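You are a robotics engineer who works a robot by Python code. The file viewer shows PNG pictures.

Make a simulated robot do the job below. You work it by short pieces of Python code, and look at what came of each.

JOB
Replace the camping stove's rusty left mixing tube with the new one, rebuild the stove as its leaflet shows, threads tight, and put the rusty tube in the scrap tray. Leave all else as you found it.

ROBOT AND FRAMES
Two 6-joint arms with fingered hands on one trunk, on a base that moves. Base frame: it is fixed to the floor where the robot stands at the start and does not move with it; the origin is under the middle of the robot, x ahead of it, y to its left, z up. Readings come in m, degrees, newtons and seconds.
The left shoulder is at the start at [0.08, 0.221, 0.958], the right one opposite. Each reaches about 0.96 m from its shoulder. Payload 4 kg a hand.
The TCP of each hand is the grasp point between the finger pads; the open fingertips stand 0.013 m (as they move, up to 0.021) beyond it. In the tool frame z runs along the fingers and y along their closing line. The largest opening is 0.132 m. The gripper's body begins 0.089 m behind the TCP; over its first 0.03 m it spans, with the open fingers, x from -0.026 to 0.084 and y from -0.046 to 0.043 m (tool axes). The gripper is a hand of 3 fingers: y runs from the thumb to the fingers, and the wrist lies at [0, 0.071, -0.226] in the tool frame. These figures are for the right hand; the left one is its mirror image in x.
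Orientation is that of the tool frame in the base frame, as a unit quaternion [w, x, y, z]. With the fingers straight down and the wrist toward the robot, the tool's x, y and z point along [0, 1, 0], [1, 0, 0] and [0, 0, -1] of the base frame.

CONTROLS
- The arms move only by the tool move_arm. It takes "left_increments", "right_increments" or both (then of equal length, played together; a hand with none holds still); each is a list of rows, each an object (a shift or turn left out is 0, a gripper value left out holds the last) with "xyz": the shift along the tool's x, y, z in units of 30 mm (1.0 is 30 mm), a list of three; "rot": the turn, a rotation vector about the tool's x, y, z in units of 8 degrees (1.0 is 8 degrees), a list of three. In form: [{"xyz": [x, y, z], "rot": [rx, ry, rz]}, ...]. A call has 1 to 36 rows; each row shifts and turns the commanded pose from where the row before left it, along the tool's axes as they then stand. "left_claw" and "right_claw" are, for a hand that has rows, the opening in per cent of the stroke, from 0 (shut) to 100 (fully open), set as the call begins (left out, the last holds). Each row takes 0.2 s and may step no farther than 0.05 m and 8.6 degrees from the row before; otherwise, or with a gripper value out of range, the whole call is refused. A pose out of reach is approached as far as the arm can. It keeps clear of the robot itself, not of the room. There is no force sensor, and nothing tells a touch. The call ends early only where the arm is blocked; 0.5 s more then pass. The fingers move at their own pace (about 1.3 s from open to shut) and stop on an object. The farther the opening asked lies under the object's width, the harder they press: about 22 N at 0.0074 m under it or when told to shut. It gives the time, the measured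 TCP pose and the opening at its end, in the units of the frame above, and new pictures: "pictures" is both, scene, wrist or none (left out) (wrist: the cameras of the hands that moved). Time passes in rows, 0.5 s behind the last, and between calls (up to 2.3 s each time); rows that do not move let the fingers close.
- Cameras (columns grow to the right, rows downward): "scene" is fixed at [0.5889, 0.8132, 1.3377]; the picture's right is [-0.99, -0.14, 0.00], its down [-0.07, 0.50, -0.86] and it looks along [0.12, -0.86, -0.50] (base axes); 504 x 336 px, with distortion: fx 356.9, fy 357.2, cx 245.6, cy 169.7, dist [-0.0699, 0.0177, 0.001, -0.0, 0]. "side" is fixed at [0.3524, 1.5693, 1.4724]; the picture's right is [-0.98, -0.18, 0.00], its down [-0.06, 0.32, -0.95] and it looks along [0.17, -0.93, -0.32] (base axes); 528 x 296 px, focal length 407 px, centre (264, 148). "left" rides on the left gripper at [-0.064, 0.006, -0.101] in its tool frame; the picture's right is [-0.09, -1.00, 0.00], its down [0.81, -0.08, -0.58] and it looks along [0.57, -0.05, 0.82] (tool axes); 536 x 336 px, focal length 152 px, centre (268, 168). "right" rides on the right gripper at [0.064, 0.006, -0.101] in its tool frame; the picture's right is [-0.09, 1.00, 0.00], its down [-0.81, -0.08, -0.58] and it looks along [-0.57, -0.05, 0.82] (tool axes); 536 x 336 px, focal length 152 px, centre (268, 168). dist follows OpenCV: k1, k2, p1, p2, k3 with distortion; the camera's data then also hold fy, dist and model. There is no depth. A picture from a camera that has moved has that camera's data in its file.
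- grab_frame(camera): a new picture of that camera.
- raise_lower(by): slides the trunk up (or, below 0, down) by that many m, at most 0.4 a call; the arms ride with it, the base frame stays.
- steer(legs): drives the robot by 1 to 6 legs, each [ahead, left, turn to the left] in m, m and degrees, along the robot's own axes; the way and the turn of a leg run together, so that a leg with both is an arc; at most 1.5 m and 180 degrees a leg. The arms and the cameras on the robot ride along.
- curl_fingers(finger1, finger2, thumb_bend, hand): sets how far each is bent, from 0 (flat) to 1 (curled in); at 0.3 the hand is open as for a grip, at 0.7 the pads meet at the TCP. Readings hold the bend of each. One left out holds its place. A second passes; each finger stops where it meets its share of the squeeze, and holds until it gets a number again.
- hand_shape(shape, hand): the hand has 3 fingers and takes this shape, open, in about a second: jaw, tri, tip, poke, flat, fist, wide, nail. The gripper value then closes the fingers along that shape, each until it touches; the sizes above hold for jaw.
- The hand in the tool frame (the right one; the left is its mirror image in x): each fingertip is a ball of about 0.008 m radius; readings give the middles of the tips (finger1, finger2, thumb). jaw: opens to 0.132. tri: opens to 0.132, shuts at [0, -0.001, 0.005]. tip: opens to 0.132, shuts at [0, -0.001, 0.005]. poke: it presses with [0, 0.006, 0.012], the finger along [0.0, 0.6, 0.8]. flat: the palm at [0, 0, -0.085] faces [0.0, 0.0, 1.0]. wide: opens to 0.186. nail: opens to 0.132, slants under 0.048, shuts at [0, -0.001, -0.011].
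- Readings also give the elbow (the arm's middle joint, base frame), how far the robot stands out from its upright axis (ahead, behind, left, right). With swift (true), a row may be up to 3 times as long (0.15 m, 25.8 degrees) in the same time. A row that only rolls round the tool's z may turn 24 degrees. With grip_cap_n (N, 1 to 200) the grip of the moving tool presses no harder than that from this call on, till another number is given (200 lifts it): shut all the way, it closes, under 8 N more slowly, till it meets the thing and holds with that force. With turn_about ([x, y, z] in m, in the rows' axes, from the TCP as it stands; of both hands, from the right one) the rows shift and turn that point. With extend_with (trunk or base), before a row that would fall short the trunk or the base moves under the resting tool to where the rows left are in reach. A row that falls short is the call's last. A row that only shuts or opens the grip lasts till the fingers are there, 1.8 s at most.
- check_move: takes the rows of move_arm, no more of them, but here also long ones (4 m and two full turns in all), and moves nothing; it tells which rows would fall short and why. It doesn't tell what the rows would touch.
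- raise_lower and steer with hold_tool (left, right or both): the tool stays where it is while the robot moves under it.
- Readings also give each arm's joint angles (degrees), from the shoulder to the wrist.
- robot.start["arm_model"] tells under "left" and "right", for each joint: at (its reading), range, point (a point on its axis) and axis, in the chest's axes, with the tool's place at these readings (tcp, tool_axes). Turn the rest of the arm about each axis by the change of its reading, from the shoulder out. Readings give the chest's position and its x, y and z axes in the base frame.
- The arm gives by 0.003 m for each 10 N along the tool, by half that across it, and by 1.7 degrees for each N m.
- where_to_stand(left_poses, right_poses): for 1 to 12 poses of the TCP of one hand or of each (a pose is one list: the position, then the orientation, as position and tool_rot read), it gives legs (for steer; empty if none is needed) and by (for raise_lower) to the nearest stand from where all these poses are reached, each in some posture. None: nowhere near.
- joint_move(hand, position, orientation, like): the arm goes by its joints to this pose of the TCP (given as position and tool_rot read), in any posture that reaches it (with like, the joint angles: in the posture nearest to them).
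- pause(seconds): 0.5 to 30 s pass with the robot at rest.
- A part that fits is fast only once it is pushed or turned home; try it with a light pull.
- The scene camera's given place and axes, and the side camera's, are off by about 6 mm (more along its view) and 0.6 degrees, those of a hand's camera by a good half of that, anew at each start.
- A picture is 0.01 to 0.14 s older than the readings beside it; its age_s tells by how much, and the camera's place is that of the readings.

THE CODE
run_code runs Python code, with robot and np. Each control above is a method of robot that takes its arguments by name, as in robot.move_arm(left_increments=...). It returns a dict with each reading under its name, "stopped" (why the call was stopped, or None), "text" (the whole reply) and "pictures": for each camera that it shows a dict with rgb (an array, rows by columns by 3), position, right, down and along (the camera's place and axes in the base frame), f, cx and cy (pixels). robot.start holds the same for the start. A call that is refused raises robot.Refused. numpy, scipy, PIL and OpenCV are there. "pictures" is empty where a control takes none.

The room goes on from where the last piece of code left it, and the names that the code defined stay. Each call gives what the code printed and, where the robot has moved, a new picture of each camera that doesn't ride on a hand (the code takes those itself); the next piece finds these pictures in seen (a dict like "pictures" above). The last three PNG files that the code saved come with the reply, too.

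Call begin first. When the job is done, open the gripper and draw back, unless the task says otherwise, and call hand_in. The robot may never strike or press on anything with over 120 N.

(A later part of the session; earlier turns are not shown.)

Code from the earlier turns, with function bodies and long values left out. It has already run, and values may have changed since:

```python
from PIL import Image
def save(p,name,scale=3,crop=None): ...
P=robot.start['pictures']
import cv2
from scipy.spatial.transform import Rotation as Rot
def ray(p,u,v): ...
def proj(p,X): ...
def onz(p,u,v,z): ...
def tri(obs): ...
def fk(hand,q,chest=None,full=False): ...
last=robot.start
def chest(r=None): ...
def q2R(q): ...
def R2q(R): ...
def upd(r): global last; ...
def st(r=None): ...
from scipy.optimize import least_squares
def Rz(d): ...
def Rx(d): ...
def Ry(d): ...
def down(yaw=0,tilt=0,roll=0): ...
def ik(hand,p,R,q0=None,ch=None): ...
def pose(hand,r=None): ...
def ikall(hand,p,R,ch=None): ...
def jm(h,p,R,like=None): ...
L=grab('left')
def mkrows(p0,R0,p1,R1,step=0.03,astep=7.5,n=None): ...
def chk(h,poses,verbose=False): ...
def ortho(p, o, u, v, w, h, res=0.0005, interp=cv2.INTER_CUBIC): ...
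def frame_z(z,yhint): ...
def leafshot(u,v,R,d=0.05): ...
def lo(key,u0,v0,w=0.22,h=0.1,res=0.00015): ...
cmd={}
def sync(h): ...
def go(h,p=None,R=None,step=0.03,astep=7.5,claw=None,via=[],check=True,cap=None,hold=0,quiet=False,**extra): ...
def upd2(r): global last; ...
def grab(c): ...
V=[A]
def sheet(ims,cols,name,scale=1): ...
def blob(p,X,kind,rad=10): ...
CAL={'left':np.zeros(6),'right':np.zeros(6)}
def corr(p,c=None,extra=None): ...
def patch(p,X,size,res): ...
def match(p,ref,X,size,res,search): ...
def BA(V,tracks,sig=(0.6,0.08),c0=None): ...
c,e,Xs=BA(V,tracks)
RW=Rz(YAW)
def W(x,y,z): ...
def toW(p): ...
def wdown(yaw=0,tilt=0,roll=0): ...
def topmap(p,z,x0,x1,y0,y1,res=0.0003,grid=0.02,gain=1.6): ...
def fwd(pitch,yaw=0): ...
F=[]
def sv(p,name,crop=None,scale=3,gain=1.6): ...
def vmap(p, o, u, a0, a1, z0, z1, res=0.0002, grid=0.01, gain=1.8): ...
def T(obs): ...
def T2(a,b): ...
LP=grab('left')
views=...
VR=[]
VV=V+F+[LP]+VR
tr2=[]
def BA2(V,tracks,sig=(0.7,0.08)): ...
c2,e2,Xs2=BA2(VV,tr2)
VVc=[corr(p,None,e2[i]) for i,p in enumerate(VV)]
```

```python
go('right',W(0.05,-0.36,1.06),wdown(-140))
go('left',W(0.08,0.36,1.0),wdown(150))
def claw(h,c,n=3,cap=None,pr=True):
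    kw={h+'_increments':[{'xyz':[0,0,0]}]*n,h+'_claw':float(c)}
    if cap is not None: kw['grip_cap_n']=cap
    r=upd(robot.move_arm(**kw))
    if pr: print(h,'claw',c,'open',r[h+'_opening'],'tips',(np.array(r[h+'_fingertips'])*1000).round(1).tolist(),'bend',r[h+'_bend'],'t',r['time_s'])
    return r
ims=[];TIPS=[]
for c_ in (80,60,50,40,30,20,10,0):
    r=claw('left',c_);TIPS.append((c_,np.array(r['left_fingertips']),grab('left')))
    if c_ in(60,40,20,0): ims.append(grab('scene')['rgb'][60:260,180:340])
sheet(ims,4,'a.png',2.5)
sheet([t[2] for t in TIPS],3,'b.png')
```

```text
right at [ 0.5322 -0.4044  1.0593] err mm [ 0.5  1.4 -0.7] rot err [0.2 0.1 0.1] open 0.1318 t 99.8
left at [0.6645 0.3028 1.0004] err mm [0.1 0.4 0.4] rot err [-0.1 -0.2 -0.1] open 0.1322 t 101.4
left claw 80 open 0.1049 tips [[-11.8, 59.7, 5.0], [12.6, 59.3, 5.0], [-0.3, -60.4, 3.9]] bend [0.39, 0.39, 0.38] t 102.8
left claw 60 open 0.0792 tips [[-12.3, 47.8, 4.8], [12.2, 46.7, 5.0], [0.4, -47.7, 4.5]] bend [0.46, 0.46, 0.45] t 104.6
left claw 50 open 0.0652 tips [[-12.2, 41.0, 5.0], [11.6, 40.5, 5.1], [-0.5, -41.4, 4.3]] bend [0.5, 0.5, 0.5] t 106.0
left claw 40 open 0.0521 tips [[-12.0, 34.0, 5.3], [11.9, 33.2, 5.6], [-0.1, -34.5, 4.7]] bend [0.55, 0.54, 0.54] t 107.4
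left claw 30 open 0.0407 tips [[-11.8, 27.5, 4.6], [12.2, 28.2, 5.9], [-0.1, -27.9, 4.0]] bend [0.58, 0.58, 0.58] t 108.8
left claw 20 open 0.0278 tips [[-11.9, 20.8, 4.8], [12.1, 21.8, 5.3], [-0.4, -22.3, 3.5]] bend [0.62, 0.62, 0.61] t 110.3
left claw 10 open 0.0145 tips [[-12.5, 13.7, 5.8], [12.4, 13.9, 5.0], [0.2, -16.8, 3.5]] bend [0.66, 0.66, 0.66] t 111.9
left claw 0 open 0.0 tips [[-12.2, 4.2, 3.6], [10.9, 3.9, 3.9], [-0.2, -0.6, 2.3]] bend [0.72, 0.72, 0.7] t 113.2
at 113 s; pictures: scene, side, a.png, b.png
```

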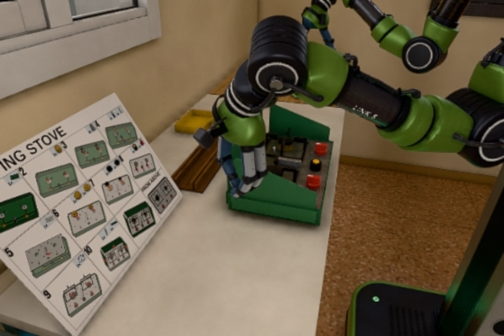

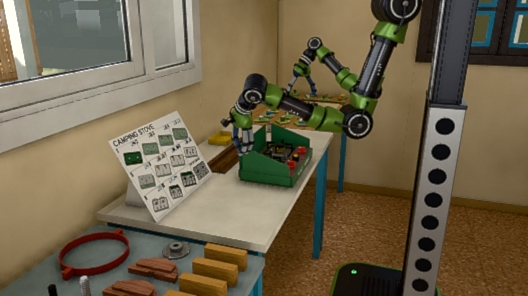

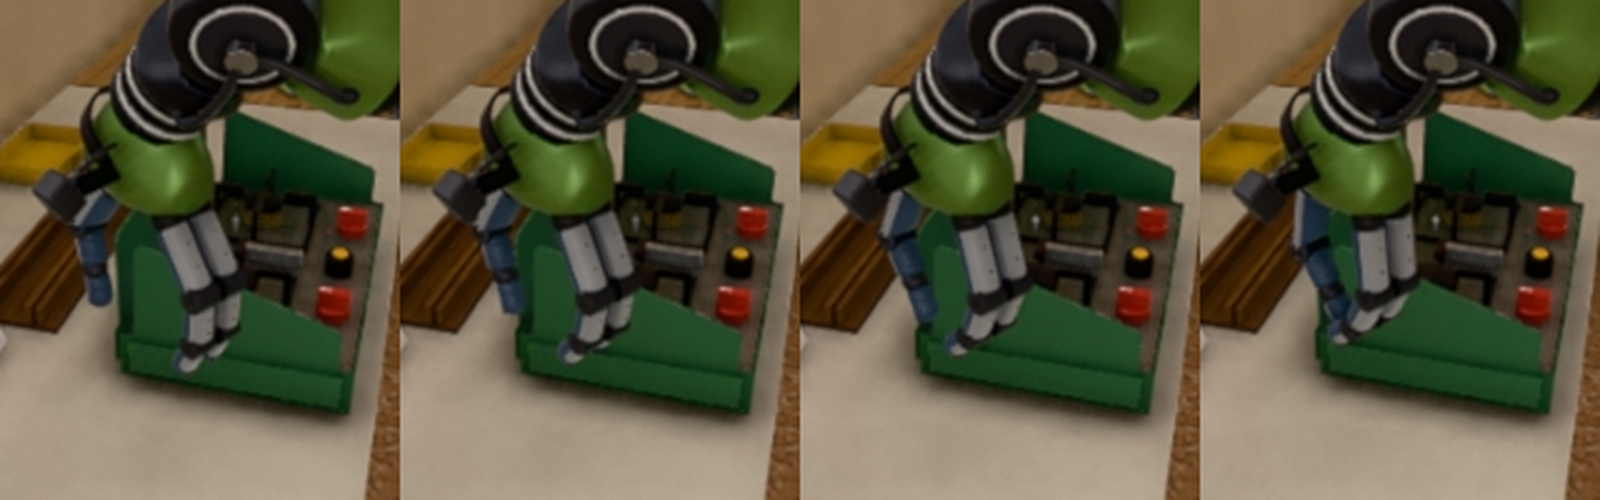

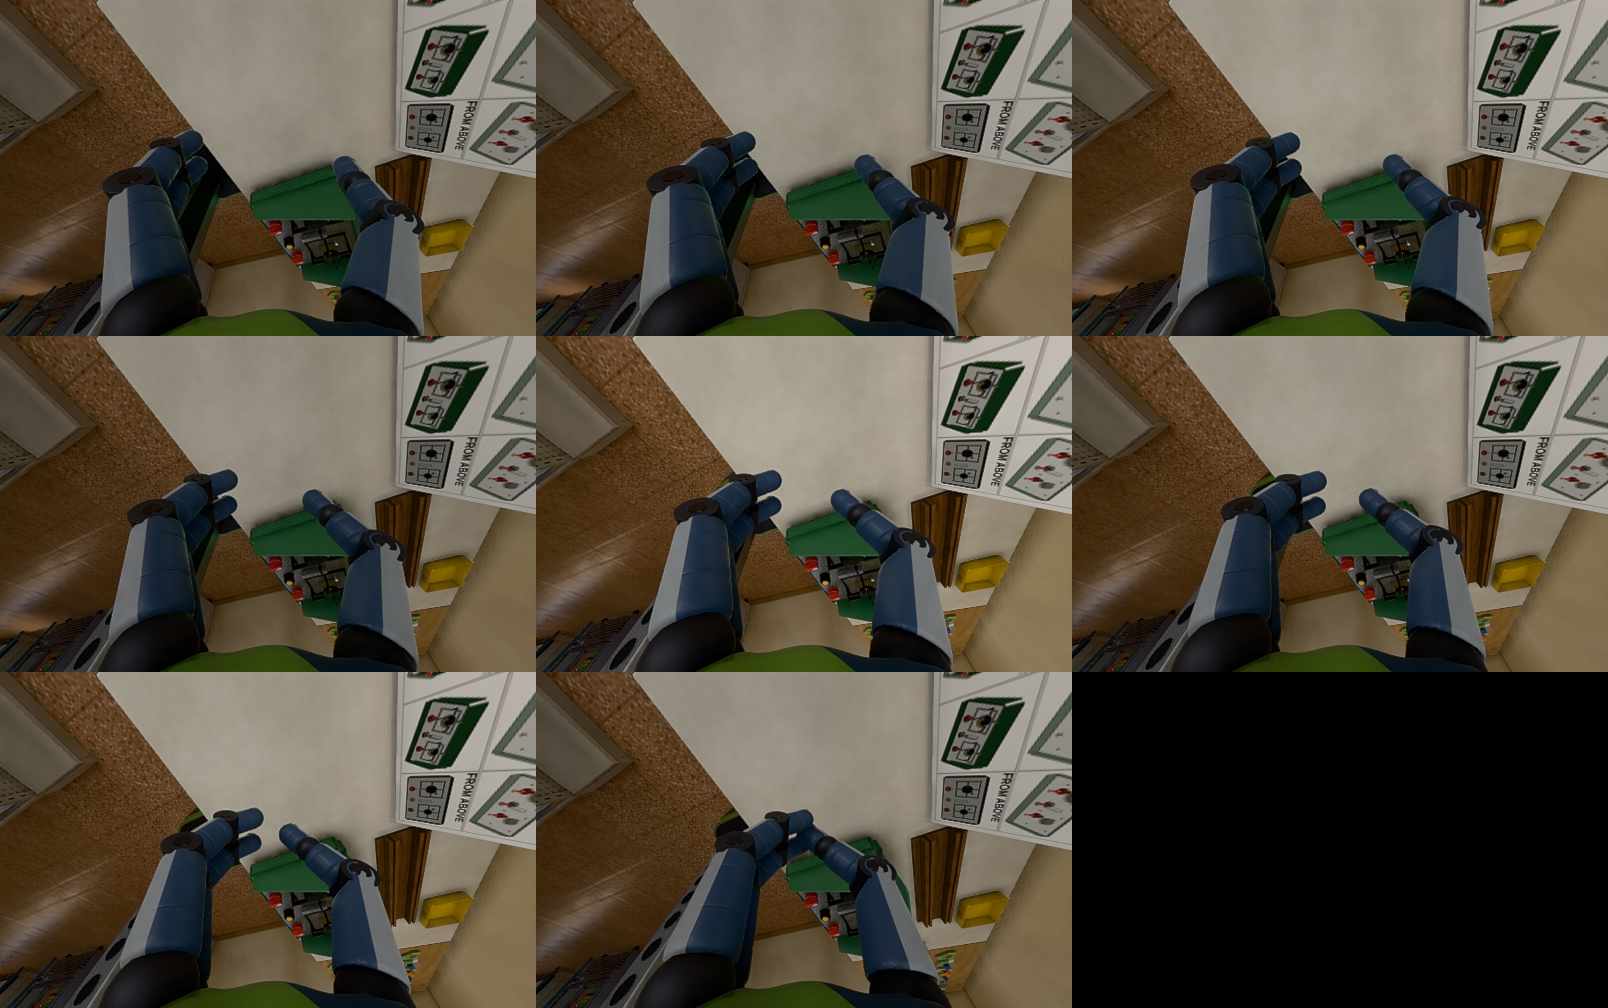

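```python
MOUNT={}
for h in('left','right'):
    claw(h,0 if h=='left' else 100,1,pr=False)
    p=grab(h);t,R=pose(h);M=np.stack([p['right'],p['down'],p['along']],1)
    MOUNT[h]=(R.T@(p['position']-t),R.T@M);print(h,MOUNT[h])
    p=P[h];t,R=pose(h,robot.start);M=np.stack([p['right'],p['down'],p['along']],1);print(R.T@(p['position']-t),R.T@M)
def toolcam(p):
    # the picture with its camera given in the tool frame
    t,M=MOUNT[p['cam']];q=dict(p);q['position']=t;q['right'],q['down'],q['along']=M.T;q.pop('corr',None);return corr(q)
def tcp_of(p):
    t,M=MOUNT[p['cam']];R=np.stack([p['right'],p['down'],p['along']],1)@M.T;return p['position']-R@t,R
ims=[]
for c_,tips,p in [TIPS[2],TIPS[4],TIPS[6]]:
    q=toolcam(p);res=0.0004
    im=np.hstack([ortho(q,[-0.012,0.09,-0.09],[0,-1,0],[0,0,1],0.09,0.11,res),ortho(q,[0,0.0,-0.09],[0,-1,0],[0,0,1],0.09,0.11,res)])
    im=np.ascontiguousarray((255*np.clip(im/255*1.8,0,1)**0.7).astype(np.uint8))
    for y in np.arange(-0.08,0.081,0.01):
        for z in np.arange(-0.08,0.011,0.01): cv2.drawMarker(im,(int((0.09-y)/res),int((z+0.09)/res)),(0,255,255) if abs(y)>1e-6 and abs(z)>1e-6 else (255,0,0),cv2.MARKER_CROSS,3,1)
    for k in(0,2): cv2.circle(im,(int((0.09-tips[k][1])/res),int((tips[k][2]+0.09)/res)),int(0.008/res),(255,255,0),1)
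    ims.append(im)
sheet(ims,2,'a.png',1.7)
```

```text
left (array([-0.0636,  0.0061, -0.1012]), array([[-0.0924,  0.8141,  0.5732],
       [-0.9957, -0.0752, -0.0538],
       [-0.0006, -0.5758,  0.8176]]))
[-0.0652  0.0057 -0.1004] [[-0.0937  0.8135  0.5738]
 [-0.9957 -0.0761 -0.0548]
 [-0.001  -0.5765  0.8171]]
right (array([ 0.0635,  0.0071, -0.1001]), array([[-0.092 , -0.8146, -0.5726],
       [ 0.9957, -0.0754, -0.0529],
       [-0.0001, -0.5751,  0.8181]]))
[ 0.0643  0.0055 -0.1005] [[-0.0933 -0.8142 -0.573 ]
 [ 0.9957 -0.0768 -0.0529]
 [-0.0011 -0.5754  0.8179]]
at 114 s; pictures: scene, side, a.png
```

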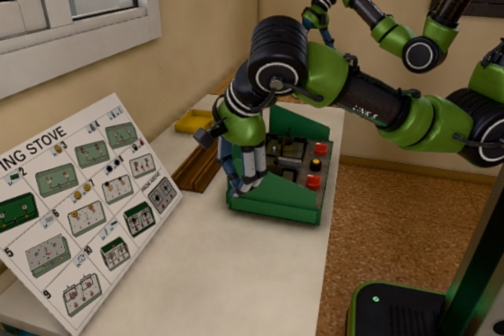

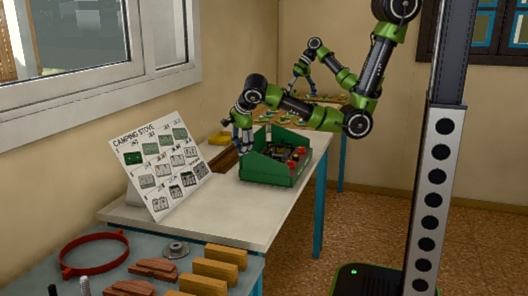

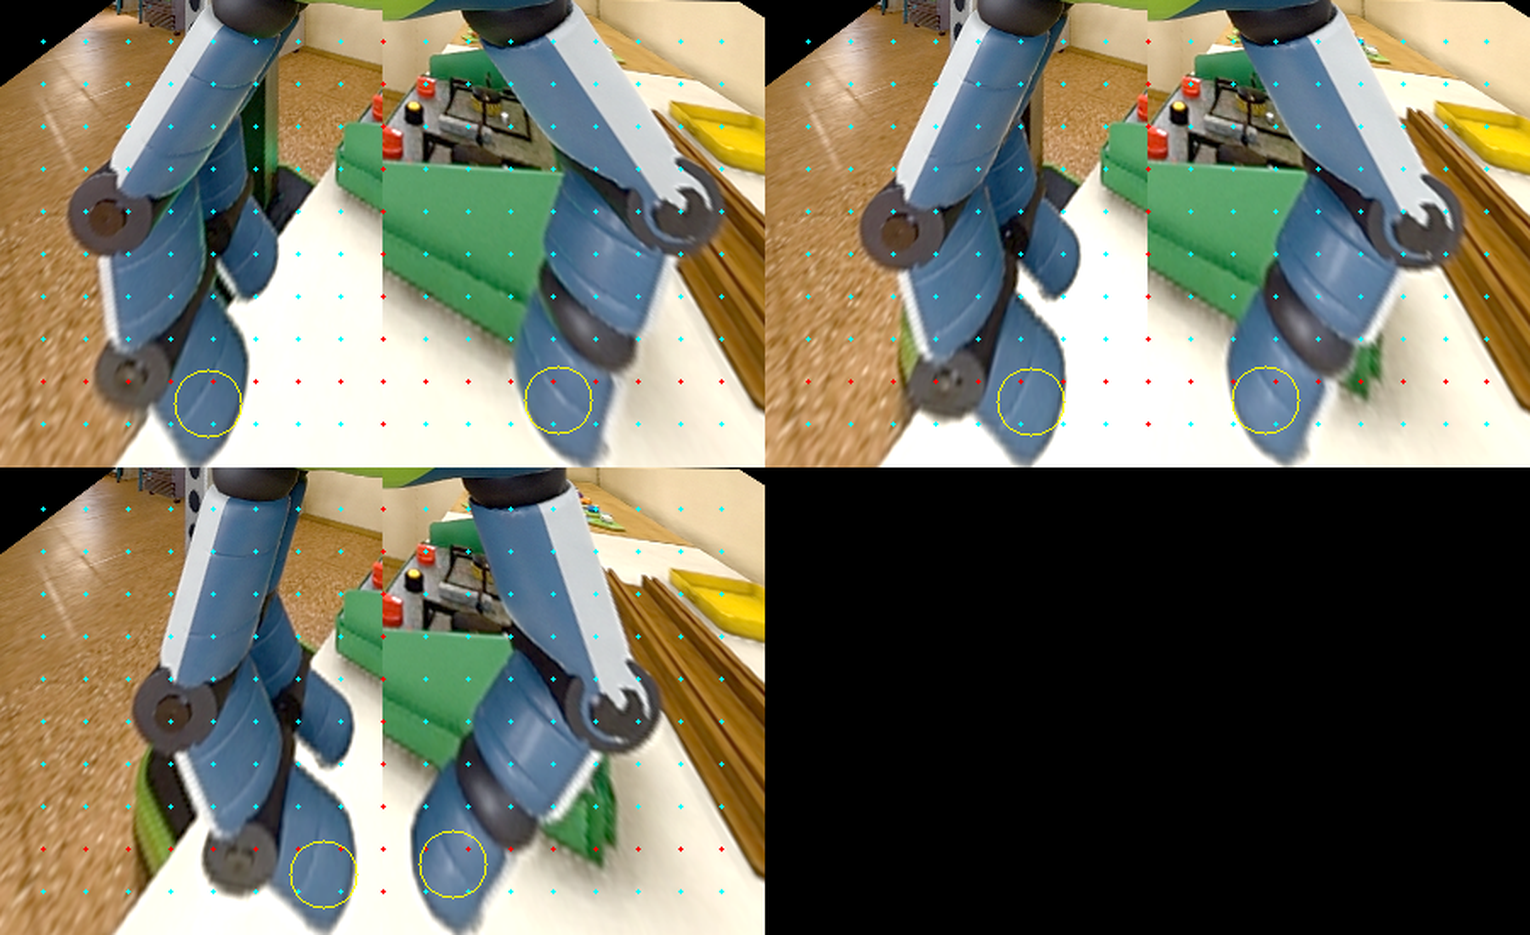

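```python
LOG=[]
def snap(h):
    p=grab(h);LOG.append((h,cmd[h],pose(h),p));return p
def errs(h,p):
    t,R=tcp_of(p);return RW.T@(t-cmd[h][0])*1000,RW.T@(pose(h)[0]-cmd[h][0])*1000
go('left',W(0.08,0.36,0.835),wdown(140),step=0.02,hold=2)
z=0.835;base=[]
while z>0.795:
    z-=0.002
    go('left',W(0.08,0.36,z),hold=1,quiet=True,check=False);p=snap('left');a,b=errs('left',p)
    print(round(z,3),a.round(1),b.round(1),(np.array(last['left_fingertips'])[:,2]*1000).round(1))
    base.append(b[2])
    if len(base)>4 and b[2]-np.mean(base[:4])>2.2: break
```

```text
left at [0.6644 0.3034 0.8356] err mm [-0.   1.   0.6] rot err [-0.1  0.2 -0.3] open 0.0 t 116.3
0.833 [-1.2  1.2 -0.6] [-1.3  1.1  1.2] [3.3 4.2 1.2]
0.831 [-1.5  1.8  1.1] [-2.3  1.4  0.8] [3.3 4.2 1.2]
0.829 [-0.8  0.6  0.8] [-1.4  0.4  1.8] [3.3 4.2 1.2]
0.827 [-0.7  1.   0.5] [-0.9 -1.1  1. ] [3.3 4.2 1.2]
0.825 [ 1.5 -0.1  0.8] [-0.4 -0.1  1.6] [3.3 4.2 1.2]
0.823 [ 0.1 -0.3  0.3] [-1.8  0.6  2. ] [3.3 4.2 1.2]
0.821 [1.1 0.9 2.1] [-0.8 -0.6  2.2] [3.3 4.2 1.2]
0.819 [-0.7  0.5  0.2] [0.4 0.3 2.4] [3.3 4.2 1.2]
0.817 [-0.1  0.2 -0.4] [-0.2  0.   2.3] [3.3 4.2 1.2]
0.815 [-1.   0.9 -0.7] [0.3 0.2 1. ] [3.3 4.2 1.2]
0.813 [ 0.6 -0.6  0.2] [ 0.4 -1.2  0.3] [3.3 4.2 1.2]
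0.811 [-1.1  0.1  1.1] [ 0.1 -2.1  1.8] [2.8 4.2 1.2]
0.809 [-1.   0.2  3.1] [ 0.3 -2.1  3.7] [2.8 4.2 1.2]
at 124 s; pictures: scene, side
```

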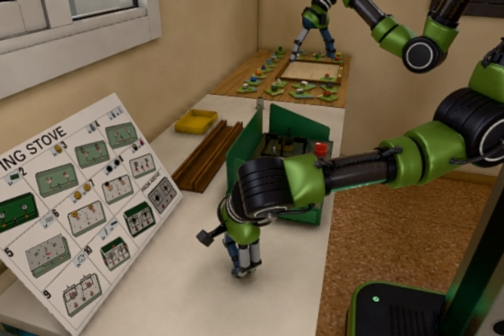

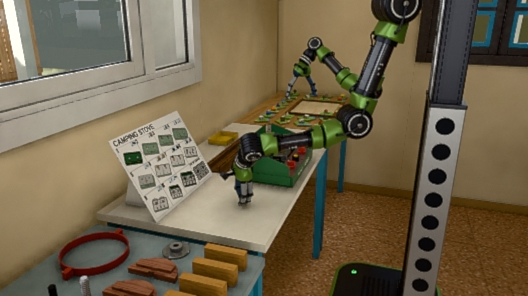

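```python
for z in (0.8075,0.806,0.809,0.812,0.815):
    go('left',W(0.08,0.36,z),hold=1,quiet=True,check=False);p=snap('left');a,b=errs('left',p)
    print(round(z,4),a.round(1),b.round(1),(np.array(last['left_fingertips'])[:,2]*1000).round(1),np.degrees(Rot.from_matrix(pose('left')[1]@cmd['left'][1].T).as_rotvec()).round(2))
go('left',W(0.08,0.36,0.99),wdown(135))
d=np.array([np.r_[pose_[1].T@(p['position']-pose_[0])] for h,c_,pose_,p in LOG]);print(d.mean(0),d.std(0))
```

```text
0.8075 [ 0.6 -1.2  3.6] [ 0.2 -2.   5.1] [2.8 2.9 1.2] [-0.04  0.11 -0.19]
0.806 [ 0.3 -0.9  4.8] [-0.1 -1.8  6.3] [3.6 2.9 1.2] [ 0.04 -0.11 -0.3 ]
0.809 [ 0.5 -1.   1.9] [ 0.1 -1.9  3.4] [3.3 2.9 1.2] [-0.11 -0.04 -0.3 ]
0.812 [ 0.5 -0.3  0.2] [ 0.4 -2.   0.8] [3.3 2.9 1.2] [-0.15  0.07 -0.3 ]
0.815 [-0.6  1.2 -1.3] [ 0.3  0.  -0.5] [3.8 4.3 1.2] [-0.15  0.07 -0.3 ]
left at [0.6631 0.3017 0.9903] err mm [-1.3 -0.7  0.3] rot err [ 0.1  0.1 -0.2] open 0.0 t 128.7
[-0.0643  0.0066 -0.1001] [0.0007 0.0011 0.0008]
at 129 s; pictures: scene, side
```

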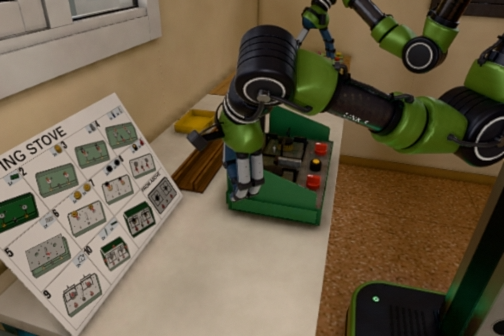

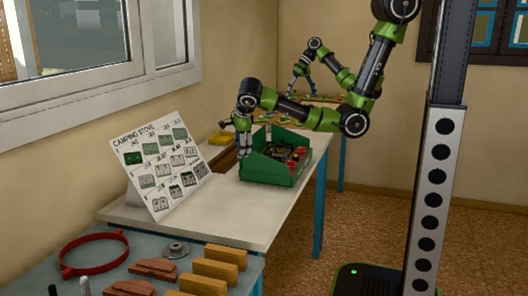

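```python
TZ=0.800;PZ=0.8485
O=W(-0.0002,-0.0007,0)
Mrot=np.array([[-0.093,0.8138,0.5735],[-0.9957,-0.0758,-0.0540],[-0.0006,-0.576,0.8174]]);U_,_,V_=np.linalg.svd(Mrot);Mrot=U_@V_
MOUNT['left']=(np.array([-0.0642,0.0063,-0.1006]),Mrot)
MOUNT['right']=(np.array([0.0642,0.0063,-0.1006]),np.diag([-1,1,1])@Mrot@np.diag([-1,1,1]))
def atcmd(p,pose_=None):
    # the picture with its camera placed from the commanded pose (free of reading noise)
    t,R=pose_ or p['cmd'];m,M=MOUNT[p['cam']];q=dict(p);q['position']=t+R@m;q['right'],q['down'],q['along']=(R@M).T;q.pop('corr',None);return corr(q)
def snap(h):
    p=grab(h);p['cmd']=cmd[h];p['read']=pose(h);p['tips']=np.array(last[h+'_fingertips']);LOG.append((h,cmd[h],pose(h),p));return p
def bias(h,n=20):
    E=[np.r_[(RW.T@(tcp_of(p)[0]-c[0])+RW.T@(m[0]-c[0]))*500,np.degrees(RW.T@(Rot.from_matrix(tcp_of(p)[1]@c[1].T).as_rotvec()+Rot.from_matrix(m[1]@c[1].T).as_rotvec()))/2] for hh,c,m,p in LOG if hh==h][-n:]
    return np.array(E)
def view(p,name,center=None,half=(110,80),scale=6,lines=[],pts=[],gain=1.7,ret=False):
    q=corr(p)
    c=proj(q,center)[0] if center is not None else np.array([268,150])
    x0=int(np.clip(c[0]-half[0],0,p['rgb'].shape[1]-2*half[0]));y0=int(np.clip(c[1]-half[1],0,p['rgb'].shape[0]-2*half[1]))
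    im=(255*np.clip(p['rgb'][y0:y0+2*half[1],x0:x0+2*half[0]]/255*gain,0,1)**0.75).astype(np.uint8)
    im=np.array(Image.fromarray(im).resize((int(im.shape[1]*scale),int(im.shape[0]*scale)),Image.LANCZOS))
    for ln in lines:
        uv=((proj(q,np.array(ln))-[x0,y0])*scale*16-8).astype(np.int32);cv2.polylines(im,[uv],False,(0,255,255),1,cv2.LINE_AA,4)
    for X in pts:
        uv=(proj(q,X)[0]-[x0,y0])*scale;cv2.drawMarker(im,(int(uv[0]),int(uv[1])),(255,0,255),cv2.MARKER_CROSS,11,1)
    if ret: return im
    Image.fromarray(im).save(name);print(name,'crop',x0,y0,'scale',scale)
def circ(x,y,z,r): return [W(x+r*np.cos(a),y+r*np.sin(a),z) for a in np.linspace(0,2*np.pi,49)]
def rect(x0,x1,y0,y1,z): return [W(x0,y0,z),W(x1,y0,z),W(x1,y1,z),W(x0,y1,z),W(x0,y0,z)]
def gratelines(x,y,z=PZ):
    return [rect(x-.059,x+.059,y-.059,y+.059,z+.005),rect(x-.059,x-.024,y-.0023,y+.0023,z+.0425),rect(x+.024,x+.059,y-.0023,y+.0023,z+.0425),rect(x-.0023,x+.0023,y-.059,y-.024,z+.0425),rect(x-.0023,x+.0023,y+.024,y+.059,z+.0425)]
BX=0.0768
print(bias('left',18).round(1).T)
go('left',W(0.035,0.09,1.0),wdown(90),claw=16)
go('left',W(0.035,0.09,0.915),hold=2);p=snap('left');print(bias('left',1))
view(p,'a.png',W(0.06,0.09,0.87),(130,90),5.5,gratelines(BX,0.09)+[circ(BX,0.09,0.876,0.0275)])
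```

```text
[[-1.3 -2.  -1.2 -0.9  0.5 -1.   0.  -0.2 -0.3 -0.5  0.4 -0.6 -0.4  0.3  0.   0.1  0.4 -0.3]
 [ 0.9  1.4  0.2 -0.3 -0.4 -0.1 -0.1  0.1 -0.2  0.3 -1.1 -1.3 -1.2 -1.9 -1.6 -1.7 -1.4  0.3]
 [ 0.6  1.2  1.6  1.   1.5  1.4  2.4  1.6  1.2  0.4  0.5  1.7  3.6  4.6  5.8  2.9  0.7 -0.7]
 [-0.1 -0.1 -0.1 -0.1 -0.1 -0.1 -0.1 -0.1 -0.1 -0.1 -0.1 -0.1 -0.  -0.1 -0.  -0.1 -0.1 -0.1]
 [ 0.1  0.2  0.2  0.2  0.2  0.1  0.2  0.2  0.2  0.2  0.1  0.1  0.   0.  -0.1 -0.   0.1  0.1]
 [-0.3 -0.3 -0.3 -0.3 -0.2 -0.3 -0.3 -0.2 -0.3 -0.3 -0.3 -0.3 -0.2 -0.2 -0.3 -0.3 -0.3 -0.3]]
left at [0.5794 0.0413 1.0014] err mm [-1.5  0.3  1.4] rot err [-0.  -0.1  0.3] open 0.0217 t 131.8
left at [0.5797 0.0401 0.9178] err mm [-1.2 -0.9  2.8] rot err [-0.  -0.1  0.3] open 0.0217 t 133.0
[[-0.4069 -0.4175  3.0111 -0.0072 -0.1372  0.2443]]
a.png crop 143 23 scale 5.5
at 133 s; pictures: scene, side, a.png
```

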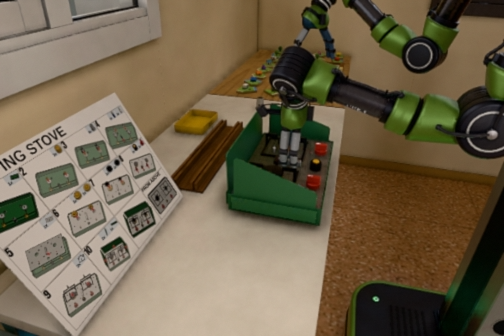

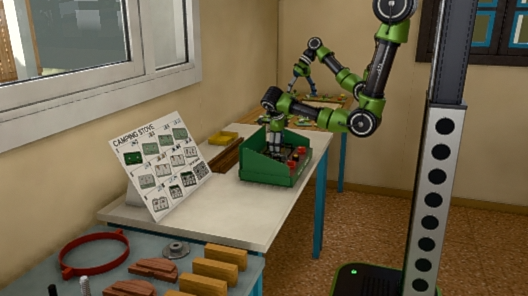

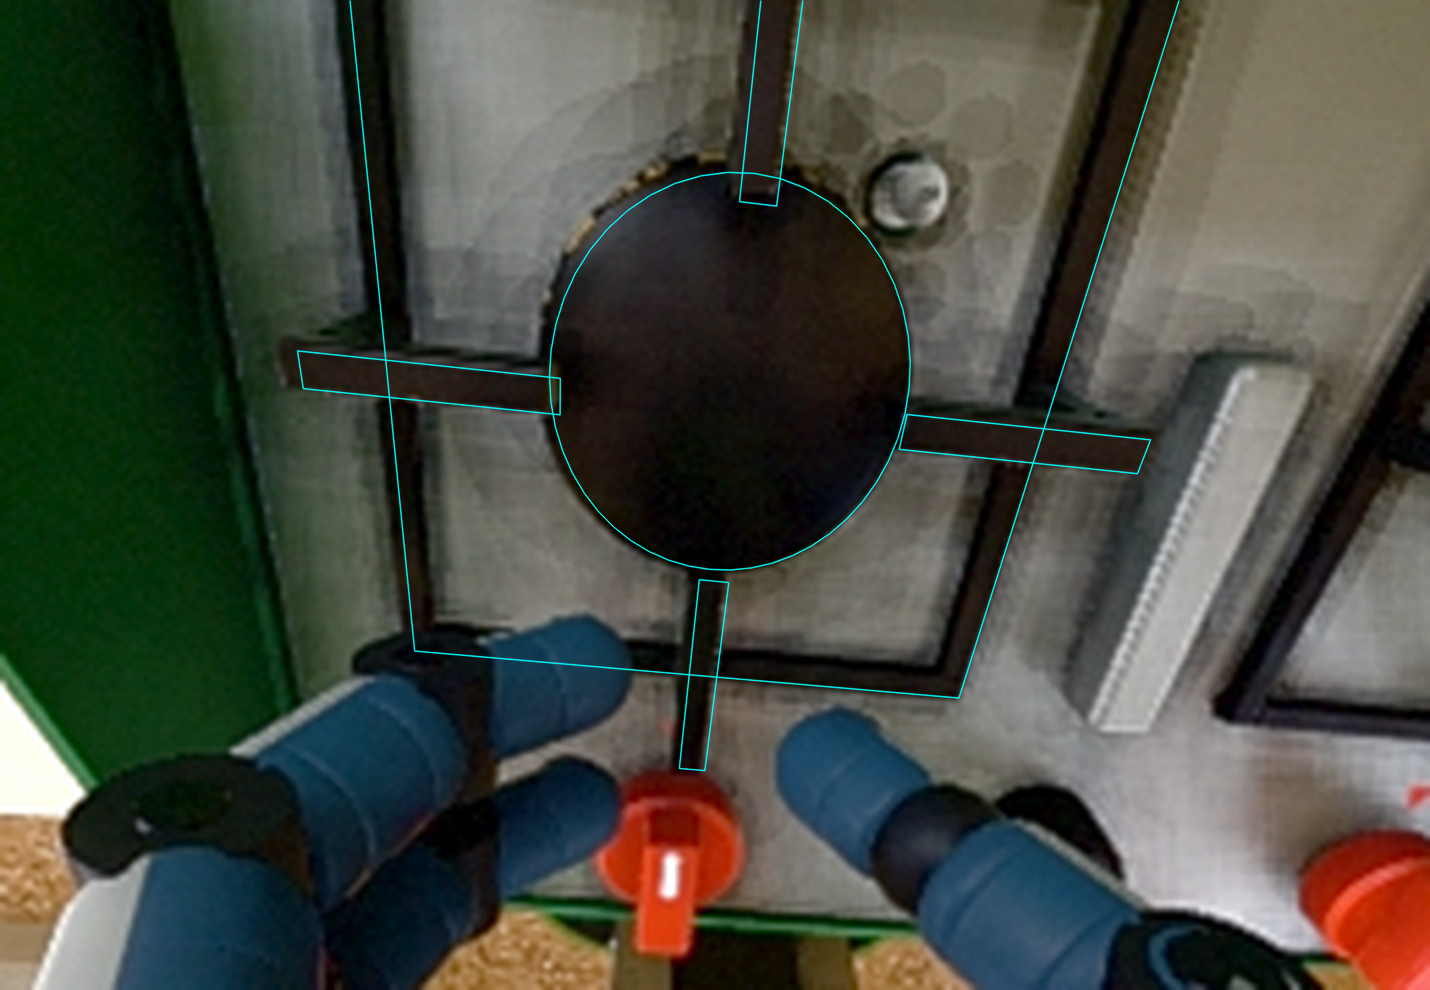

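```python
def rd(h,pr=True):
    p=snap(h);b=bias(h,1)[0]
    if pr: print(' cmd',(toW(cmd[h][0])*1000).round(1),'err',b[:3].round(1),'rot',b[3:].round(2),'open',last[h+'_opening'],'chest z',last['chest position'][2],'t',last['time_s'])
    return p
for i in range(3):
    go('left',hold=2,quiet=True,check=False);rd('left')
go('left',W(0.035,0.0905,0.90),step=0.005,hold=2,quiet=True);rd('left')
go('left',W(0.035,0.0905,0.891),step=0.003,hold=2,quiet=True);p=rd('left')
view(p,'a.png',W(0.06,0.09,0.87),(130,90),5.5,gratelines(BX,0.09)+[circ(BX,0.09,0.876,0.0275)])
```

```text
cmd [ 35.  90. 915.] err [-0.5 -0.4  3.1] rot [-0.01 -0.15  0.25] open 0.0217 chest z 1.4769 t 133.7
 cmd [ 35.  90. 915.] err [-0.5 -0.4  3.1] rot [-0.01 -0.15  0.25] open 0.0217 chest z 1.4769 t 134.4
 cmd [ 35.  90. 915.] err [-0.5 -0.4  3.2] rot [-0.01 -0.15  0.25] open 0.0217 chest z 1.4769 t 135.1
 cmd [ 35.   90.5 900. ] err [ 0.  -0.3  1.6] rot [ 0.02 -0.18  0.31] open 0.0217 chest z 1.4769 t 136.4
 cmd [ 35.   90.5 891. ] err [-0.1 -0.1  1.5] rot [-0.   -0.15  0.3 ] open 0.0217 chest z 1.4769 t 137.5
a.png crop 144 31 scale 5.5
at 138 s; pictures: scene, side, a.png
```

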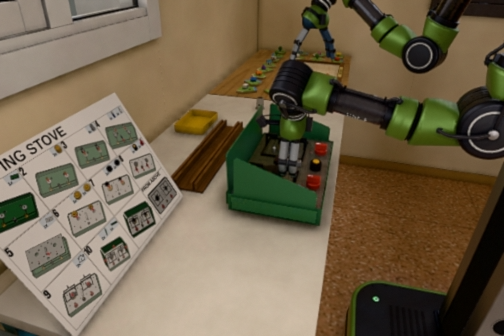

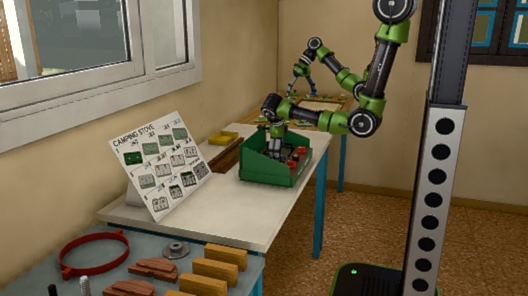

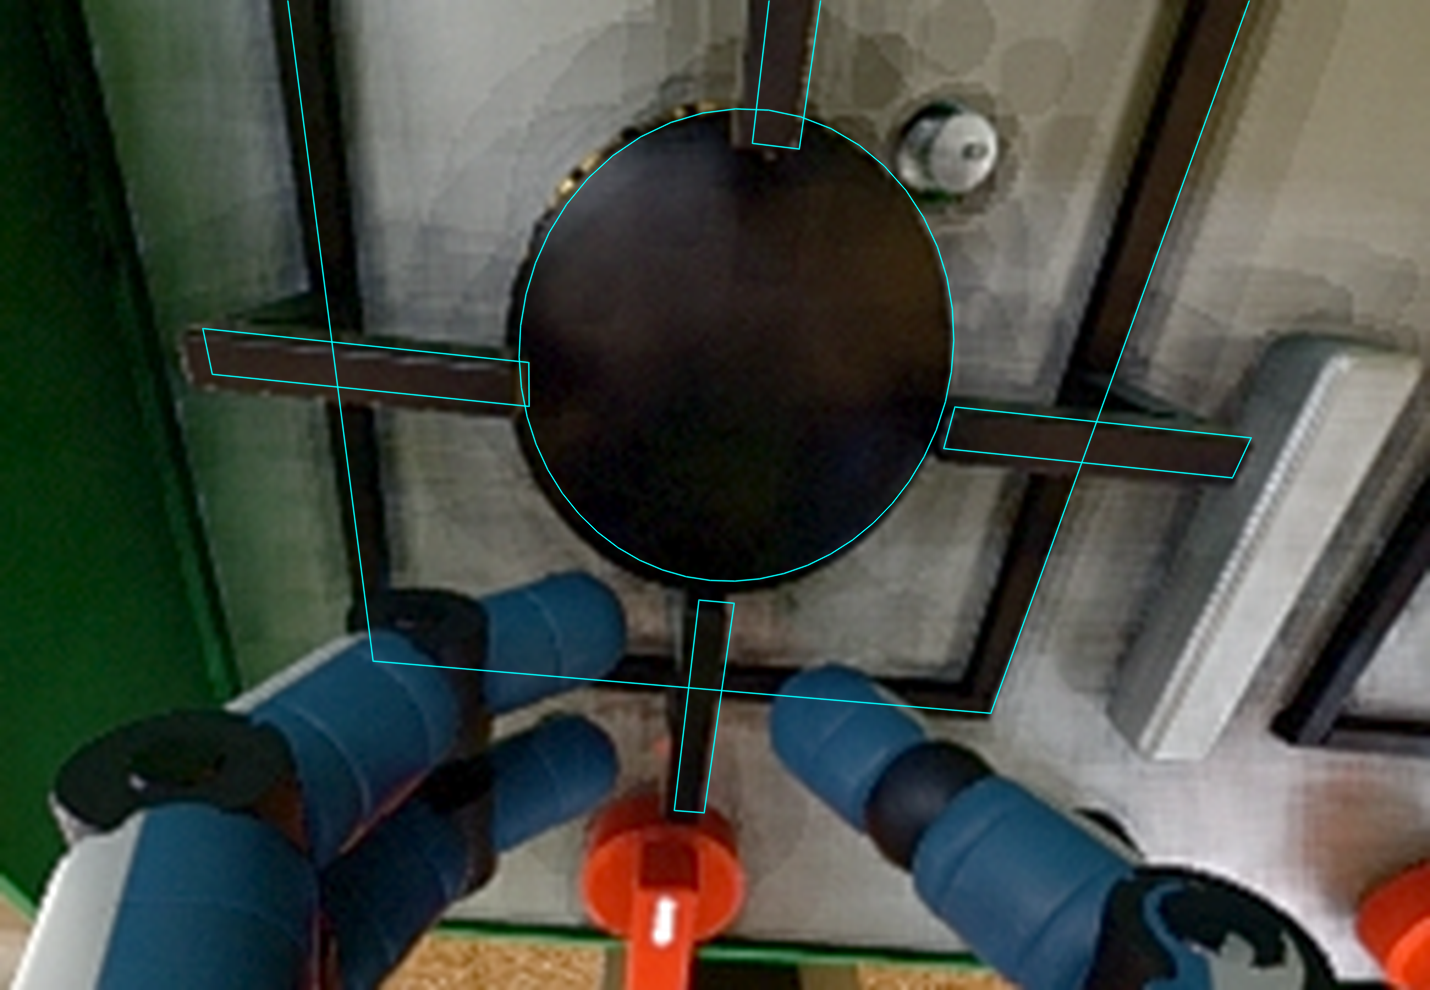

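```python
go('left',W(0.0345,0.091,0.890),hold=1,quiet=True)
claw('left',0,4);G={};G['grateL0']=rd('left')
for z in (0.893,0.897,0.902):
    go('left',W(0.0345,0.091,z),step=0.002,hold=1,quiet=True);p=rd('left');print((p['tips']*1000).round(1).tolist())
G['grateL1']=p
def pair(a,b,name,box=(140,20,400,220),scale=3,gain=1.7):
    ims=[(255*np.clip(x['rgb'][box[1]:box[3],box[0]:box[2]]/255*gain,0,1)**0.75).astype(np.uint8) for x in (a,b)]
    g=[cv2.cvtColor(i,cv2.COLOR_RGB2GRAY).astype(float) for i in ims];g[1]*=np.median(g[0])/np.median(g[1])
    ov=np.clip(np.stack([g[0],g[1],g[1]],-1),0,255).astype(np.uint8)
    sheet(ims+[ov],2,name,scale)
pair(G['grateL0'],p,'a.png')
```

```text
left claw 0 open 0.0036 tips [[-12.2, 8.4, 4.8], [12.3, 8.2, 4.8], [0.9, -9.9, 3.1]] bend [0.7, 0.7, 0.69] t 139.8
 cmd [ 34.5  91.  890. ] err [-0.1 -1.4  0.7] rot [ 0.04 -0.11  0.28] open 0.0036 chest z 1.4769 t 139.8
 cmd [ 34.5  91.  893. ] err [ 0.2 -0.6 -0.4] rot [ 0.07 -0.13  0.25] open 0.0036 chest z 1.4769 t 140.6
[[-12.2, 8.4, 4.8], [12.3, 8.2, 4.8], [0.9, -9.9, 3.1]]
 cmd [ 34.5  91.  897. ] err [0.3 0.5 0.9] rot [ 0.08 -0.14  0.27] open 0.004 chest z 1.4769 t 141.3
[[-12.2, 8.4, 4.8], [12.3, 8.2, 4.8], [0.9, -9.9, 3.1]]
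 cmd [ 34.5  91.  902. ] err [1.2 0.8 0.8] rot [ 0.   -0.12  0.2 ] open 0.0036 chest z 1.4784 t 142.2
[[-12.2, 8.4, 4.8], [12.3, 8.2, 4.8], [0.9, -9.9, 3.1]]
at 142 s; pictures: scene, side, a.png
```

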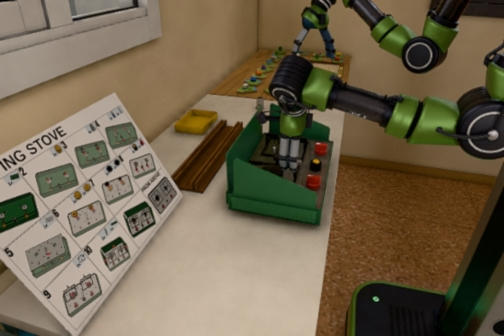

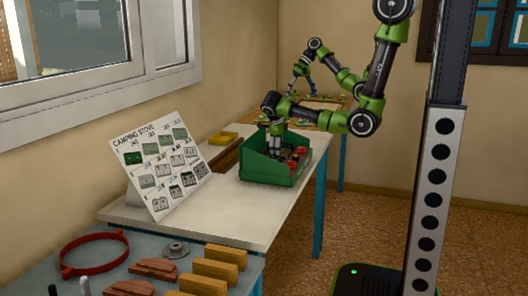

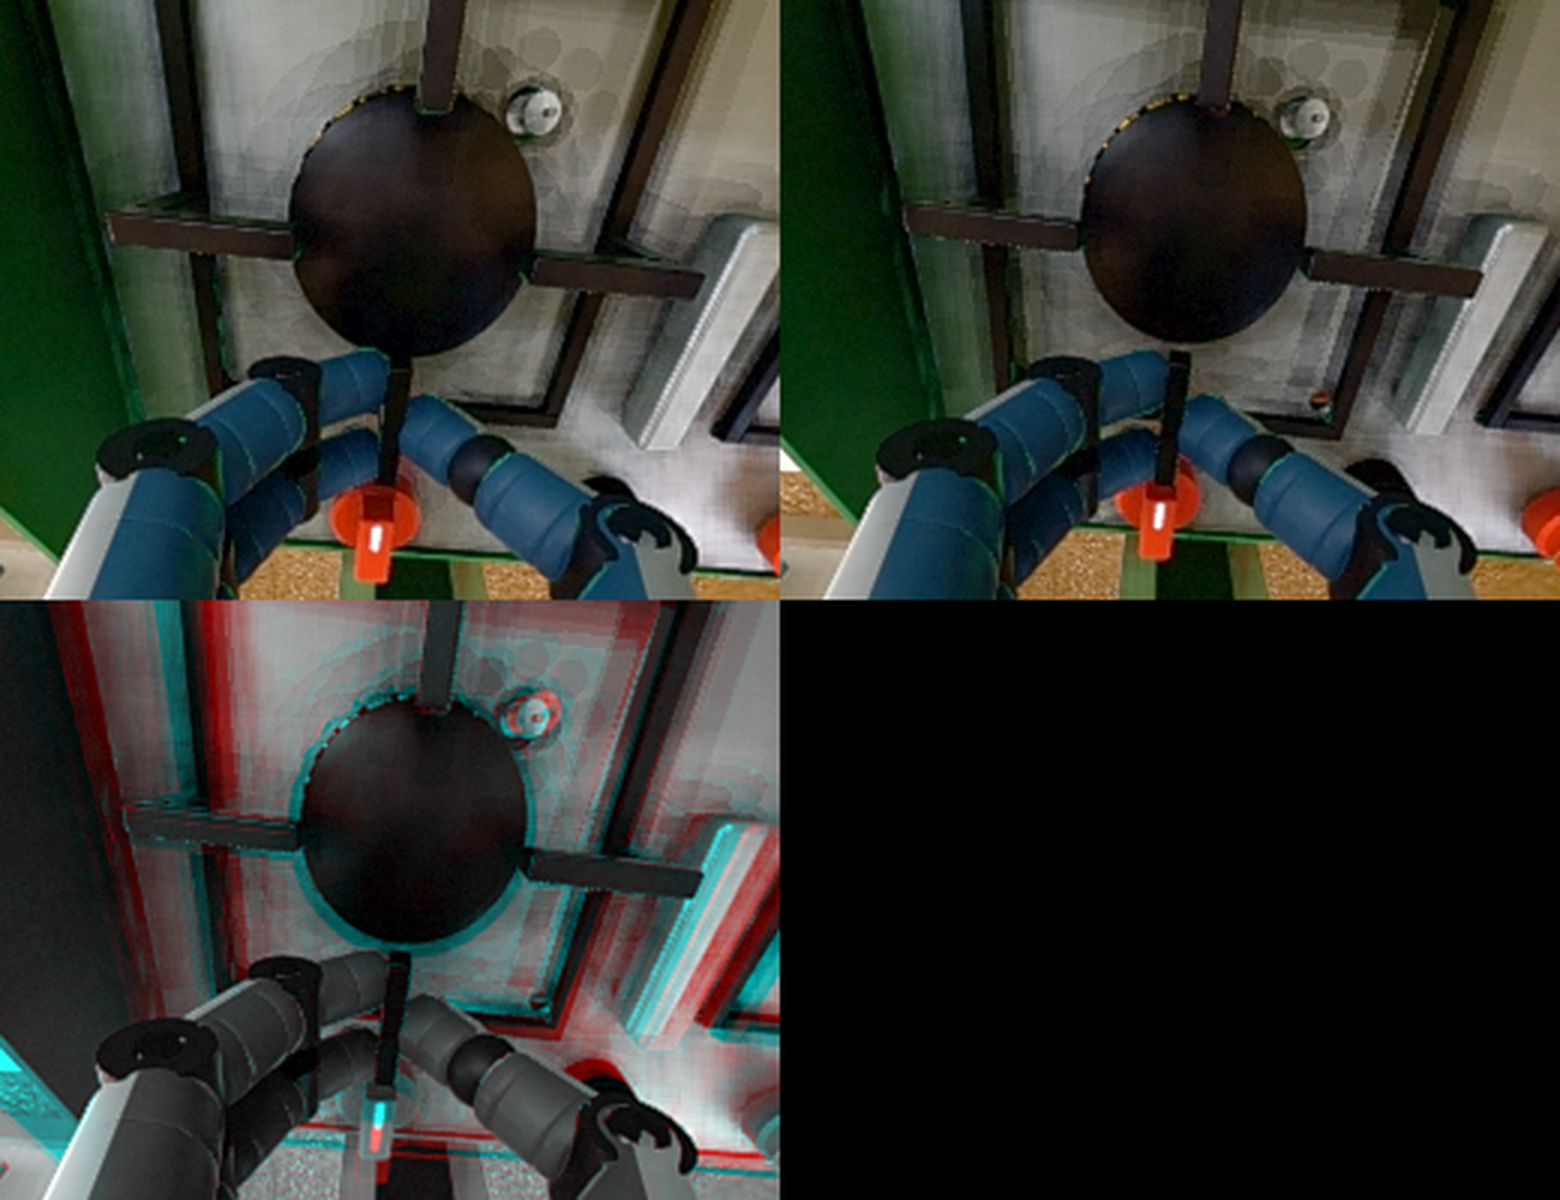

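```python
from scipy.ndimage import map_coordinates
GB=[];a_=0.0563
for s in(-1,1):
    GB+=[((-a_,s*a_,.003),(a_,s*a_,.003)),((s*a_,-a_,.003),(s*a_,a_,.003))]
    GB+=[((s*.028,0,.0385),(s*.054,0,.0385)),((0,s*.028,.0385),(0,s*.054,.0385))]
def fitbars(p,c0,R0=None,bars=GB,name=None,iters=(9,6,4,4),prior=(0.01,10),ns=14,pr=True):
    # c0: W position of the part, R0: its turn in W. Dark bars on a lighter ground.
    q=p if p.get('corr') else corr(p);g=cv2.cvtColor(p['rgb'],cv2.COLOR_RGB2GRAY).astype(float)
    R0=np.eye(3) if R0 is None else R0;x=np.zeros(6)
    def tf(x,Xm): return O+(RW@((Rot.from_rotvec(np.radians(x[3:])).as_matrix()@R0@np.array(Xm).T).T+np.array(c0)+x[:3]/1000).T).T
    for rng in iters:
        obs=[]
        for A_,B_ in bars:
            A_=np.array(A_);B_=np.array(B_);L_=np.linalg.norm(B_-A_)
            for t in np.linspace(0.08,0.92,max(4,int(ns*L_/0.1))):
                Xm=A_+t*(B_-A_);Xw=tf(x,[Xm,Xm+(B_-A_)*0.01]);uv=proj(q,Xw);d=uv[1]-uv[0];d/=np.linalg.norm(d);n=np.array([-d[1],d[0]])
                wpx=np.linalg.norm(proj(q,Xw[0]+0.0055*np.array(q['right']))[0]-uv[0]);half=rng+wpx*0.9
                s=np.arange(-half,half+.01,0.25);pp=uv[0]+s[:,None]*n
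                if pp.min()<2 or pp[:,0].max()>534 or pp[:,1].max()>334: continue
                I=np.mean([map_coordinates(g,[pp[:,1]-.5+k*d[1],pp[:,0]-.5+k*d[0]],order=1) for k in(-1,0,1)],0)
                dI=np.gradient(cv2.GaussianBlur(I[:,None],(1,0),2)[:,0] if False else np.convolve(np.pad(I,2,'edge'),np.ones(5)/5,'valid'))/0.25
                best=None
                for wv in np.arange(0.7*wpx,1.7*wpx,0.25):
                    k=int(round(wv/0.25));sc=np.minimum(-dI[:-k],dI[k:])+0.15*(dI[k:]-dI[:-k]);cs=(s[:-k]+s[k:])/2;sc=np.where(np.abs(cs)<=rng,sc,-1);i=np.argmax(sc)
                    if best is None or sc[i]>best[0]: best=(sc[i],cs[i],I[i+k//2])
                if best[0]>5 and best[2]<60: obs.append((Xm,uv[0]+best[1]*n,n))
        Xm=np.array([o[0] for o in obs]);U=np.array([o[1] for o in obs]);N=np.array([o[2] for o in obs])
        f=lambda x:np.r_[((proj(q,tf(x,Xm))-U)*N).sum(1)/0.4,x[:3]/1000/prior[0],x[3:]/prior[1]]
        s_=least_squares(f,x,loss='cauchy' if rng<7 else 'soft_l1');x=s_.x
    sd=np.sqrt(np.diag(np.linalg.pinv(s_.jac.T@s_.jac)))
    c=np.array(c0)+x[:3]/1000;R=Rot.from_rotvec(np.radians(x[3:])).as_matrix()@R0
    if pr: print('fit pos',(c*1000).round(1),'rot',np.degrees(Rot.from_matrix(R).as_rotvec()).round(2),'n',len(obs),'inl',int((np.abs(s_.fun[:-6])<2).sum()),'sd',sd.round(1))
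    if name: view(q,name,W(*c),(150,120),4,[tf(x,b) for b in bars],[q['position']+ray(q,*u)[1]*0.1 for u in U])
    return c,R
gl0=fitbars(atcmd(G['grateL0']),[BX,0.09,PZ],name='a.png')
fitbars(atcmd(G['grateL1']),[BX,0.085,PZ+0.012],Rx(-8))
go('left',W(0.0345,0.091,0.912),step=0.002,hold=1,quiet=True);p=rd('left')
fitbars(atcmd(p),[BX,0.085,PZ+0.022],Rx(-8),name='b.png')
```

```text
fit pos [ 76.4  90.4 849. ] rot [-0.19  0.48 -0.43] n 44 inl 33 sd [0.2 0.1 0.3 0.2 0.2 0.1]
a.png crop 126 0 scale 4
fit pos [ 74.1  88.8 858.9] rot [-2.97  4.26 -0.56] n 45 inl 40 sd [0.2 0.1 0.2 0.1 0.2 0.1]
 cmd [ 34.5  91.  912. ] err [-0.8  0.5  0.8] rot [-0.02 -0.    0.3 ] open 0.0038 chest z 1.4773 t 143.8
fit pos [ 72.   88.9 867.2] rot [-3.93  6.96  0.63] n 47 inl 40 sd [0.1 0.1 0.2 0.1 0.2 0.1]
b.png crop 127 0 scale 4
at 144 s; pictures: scene, side, a.png, b.png
```

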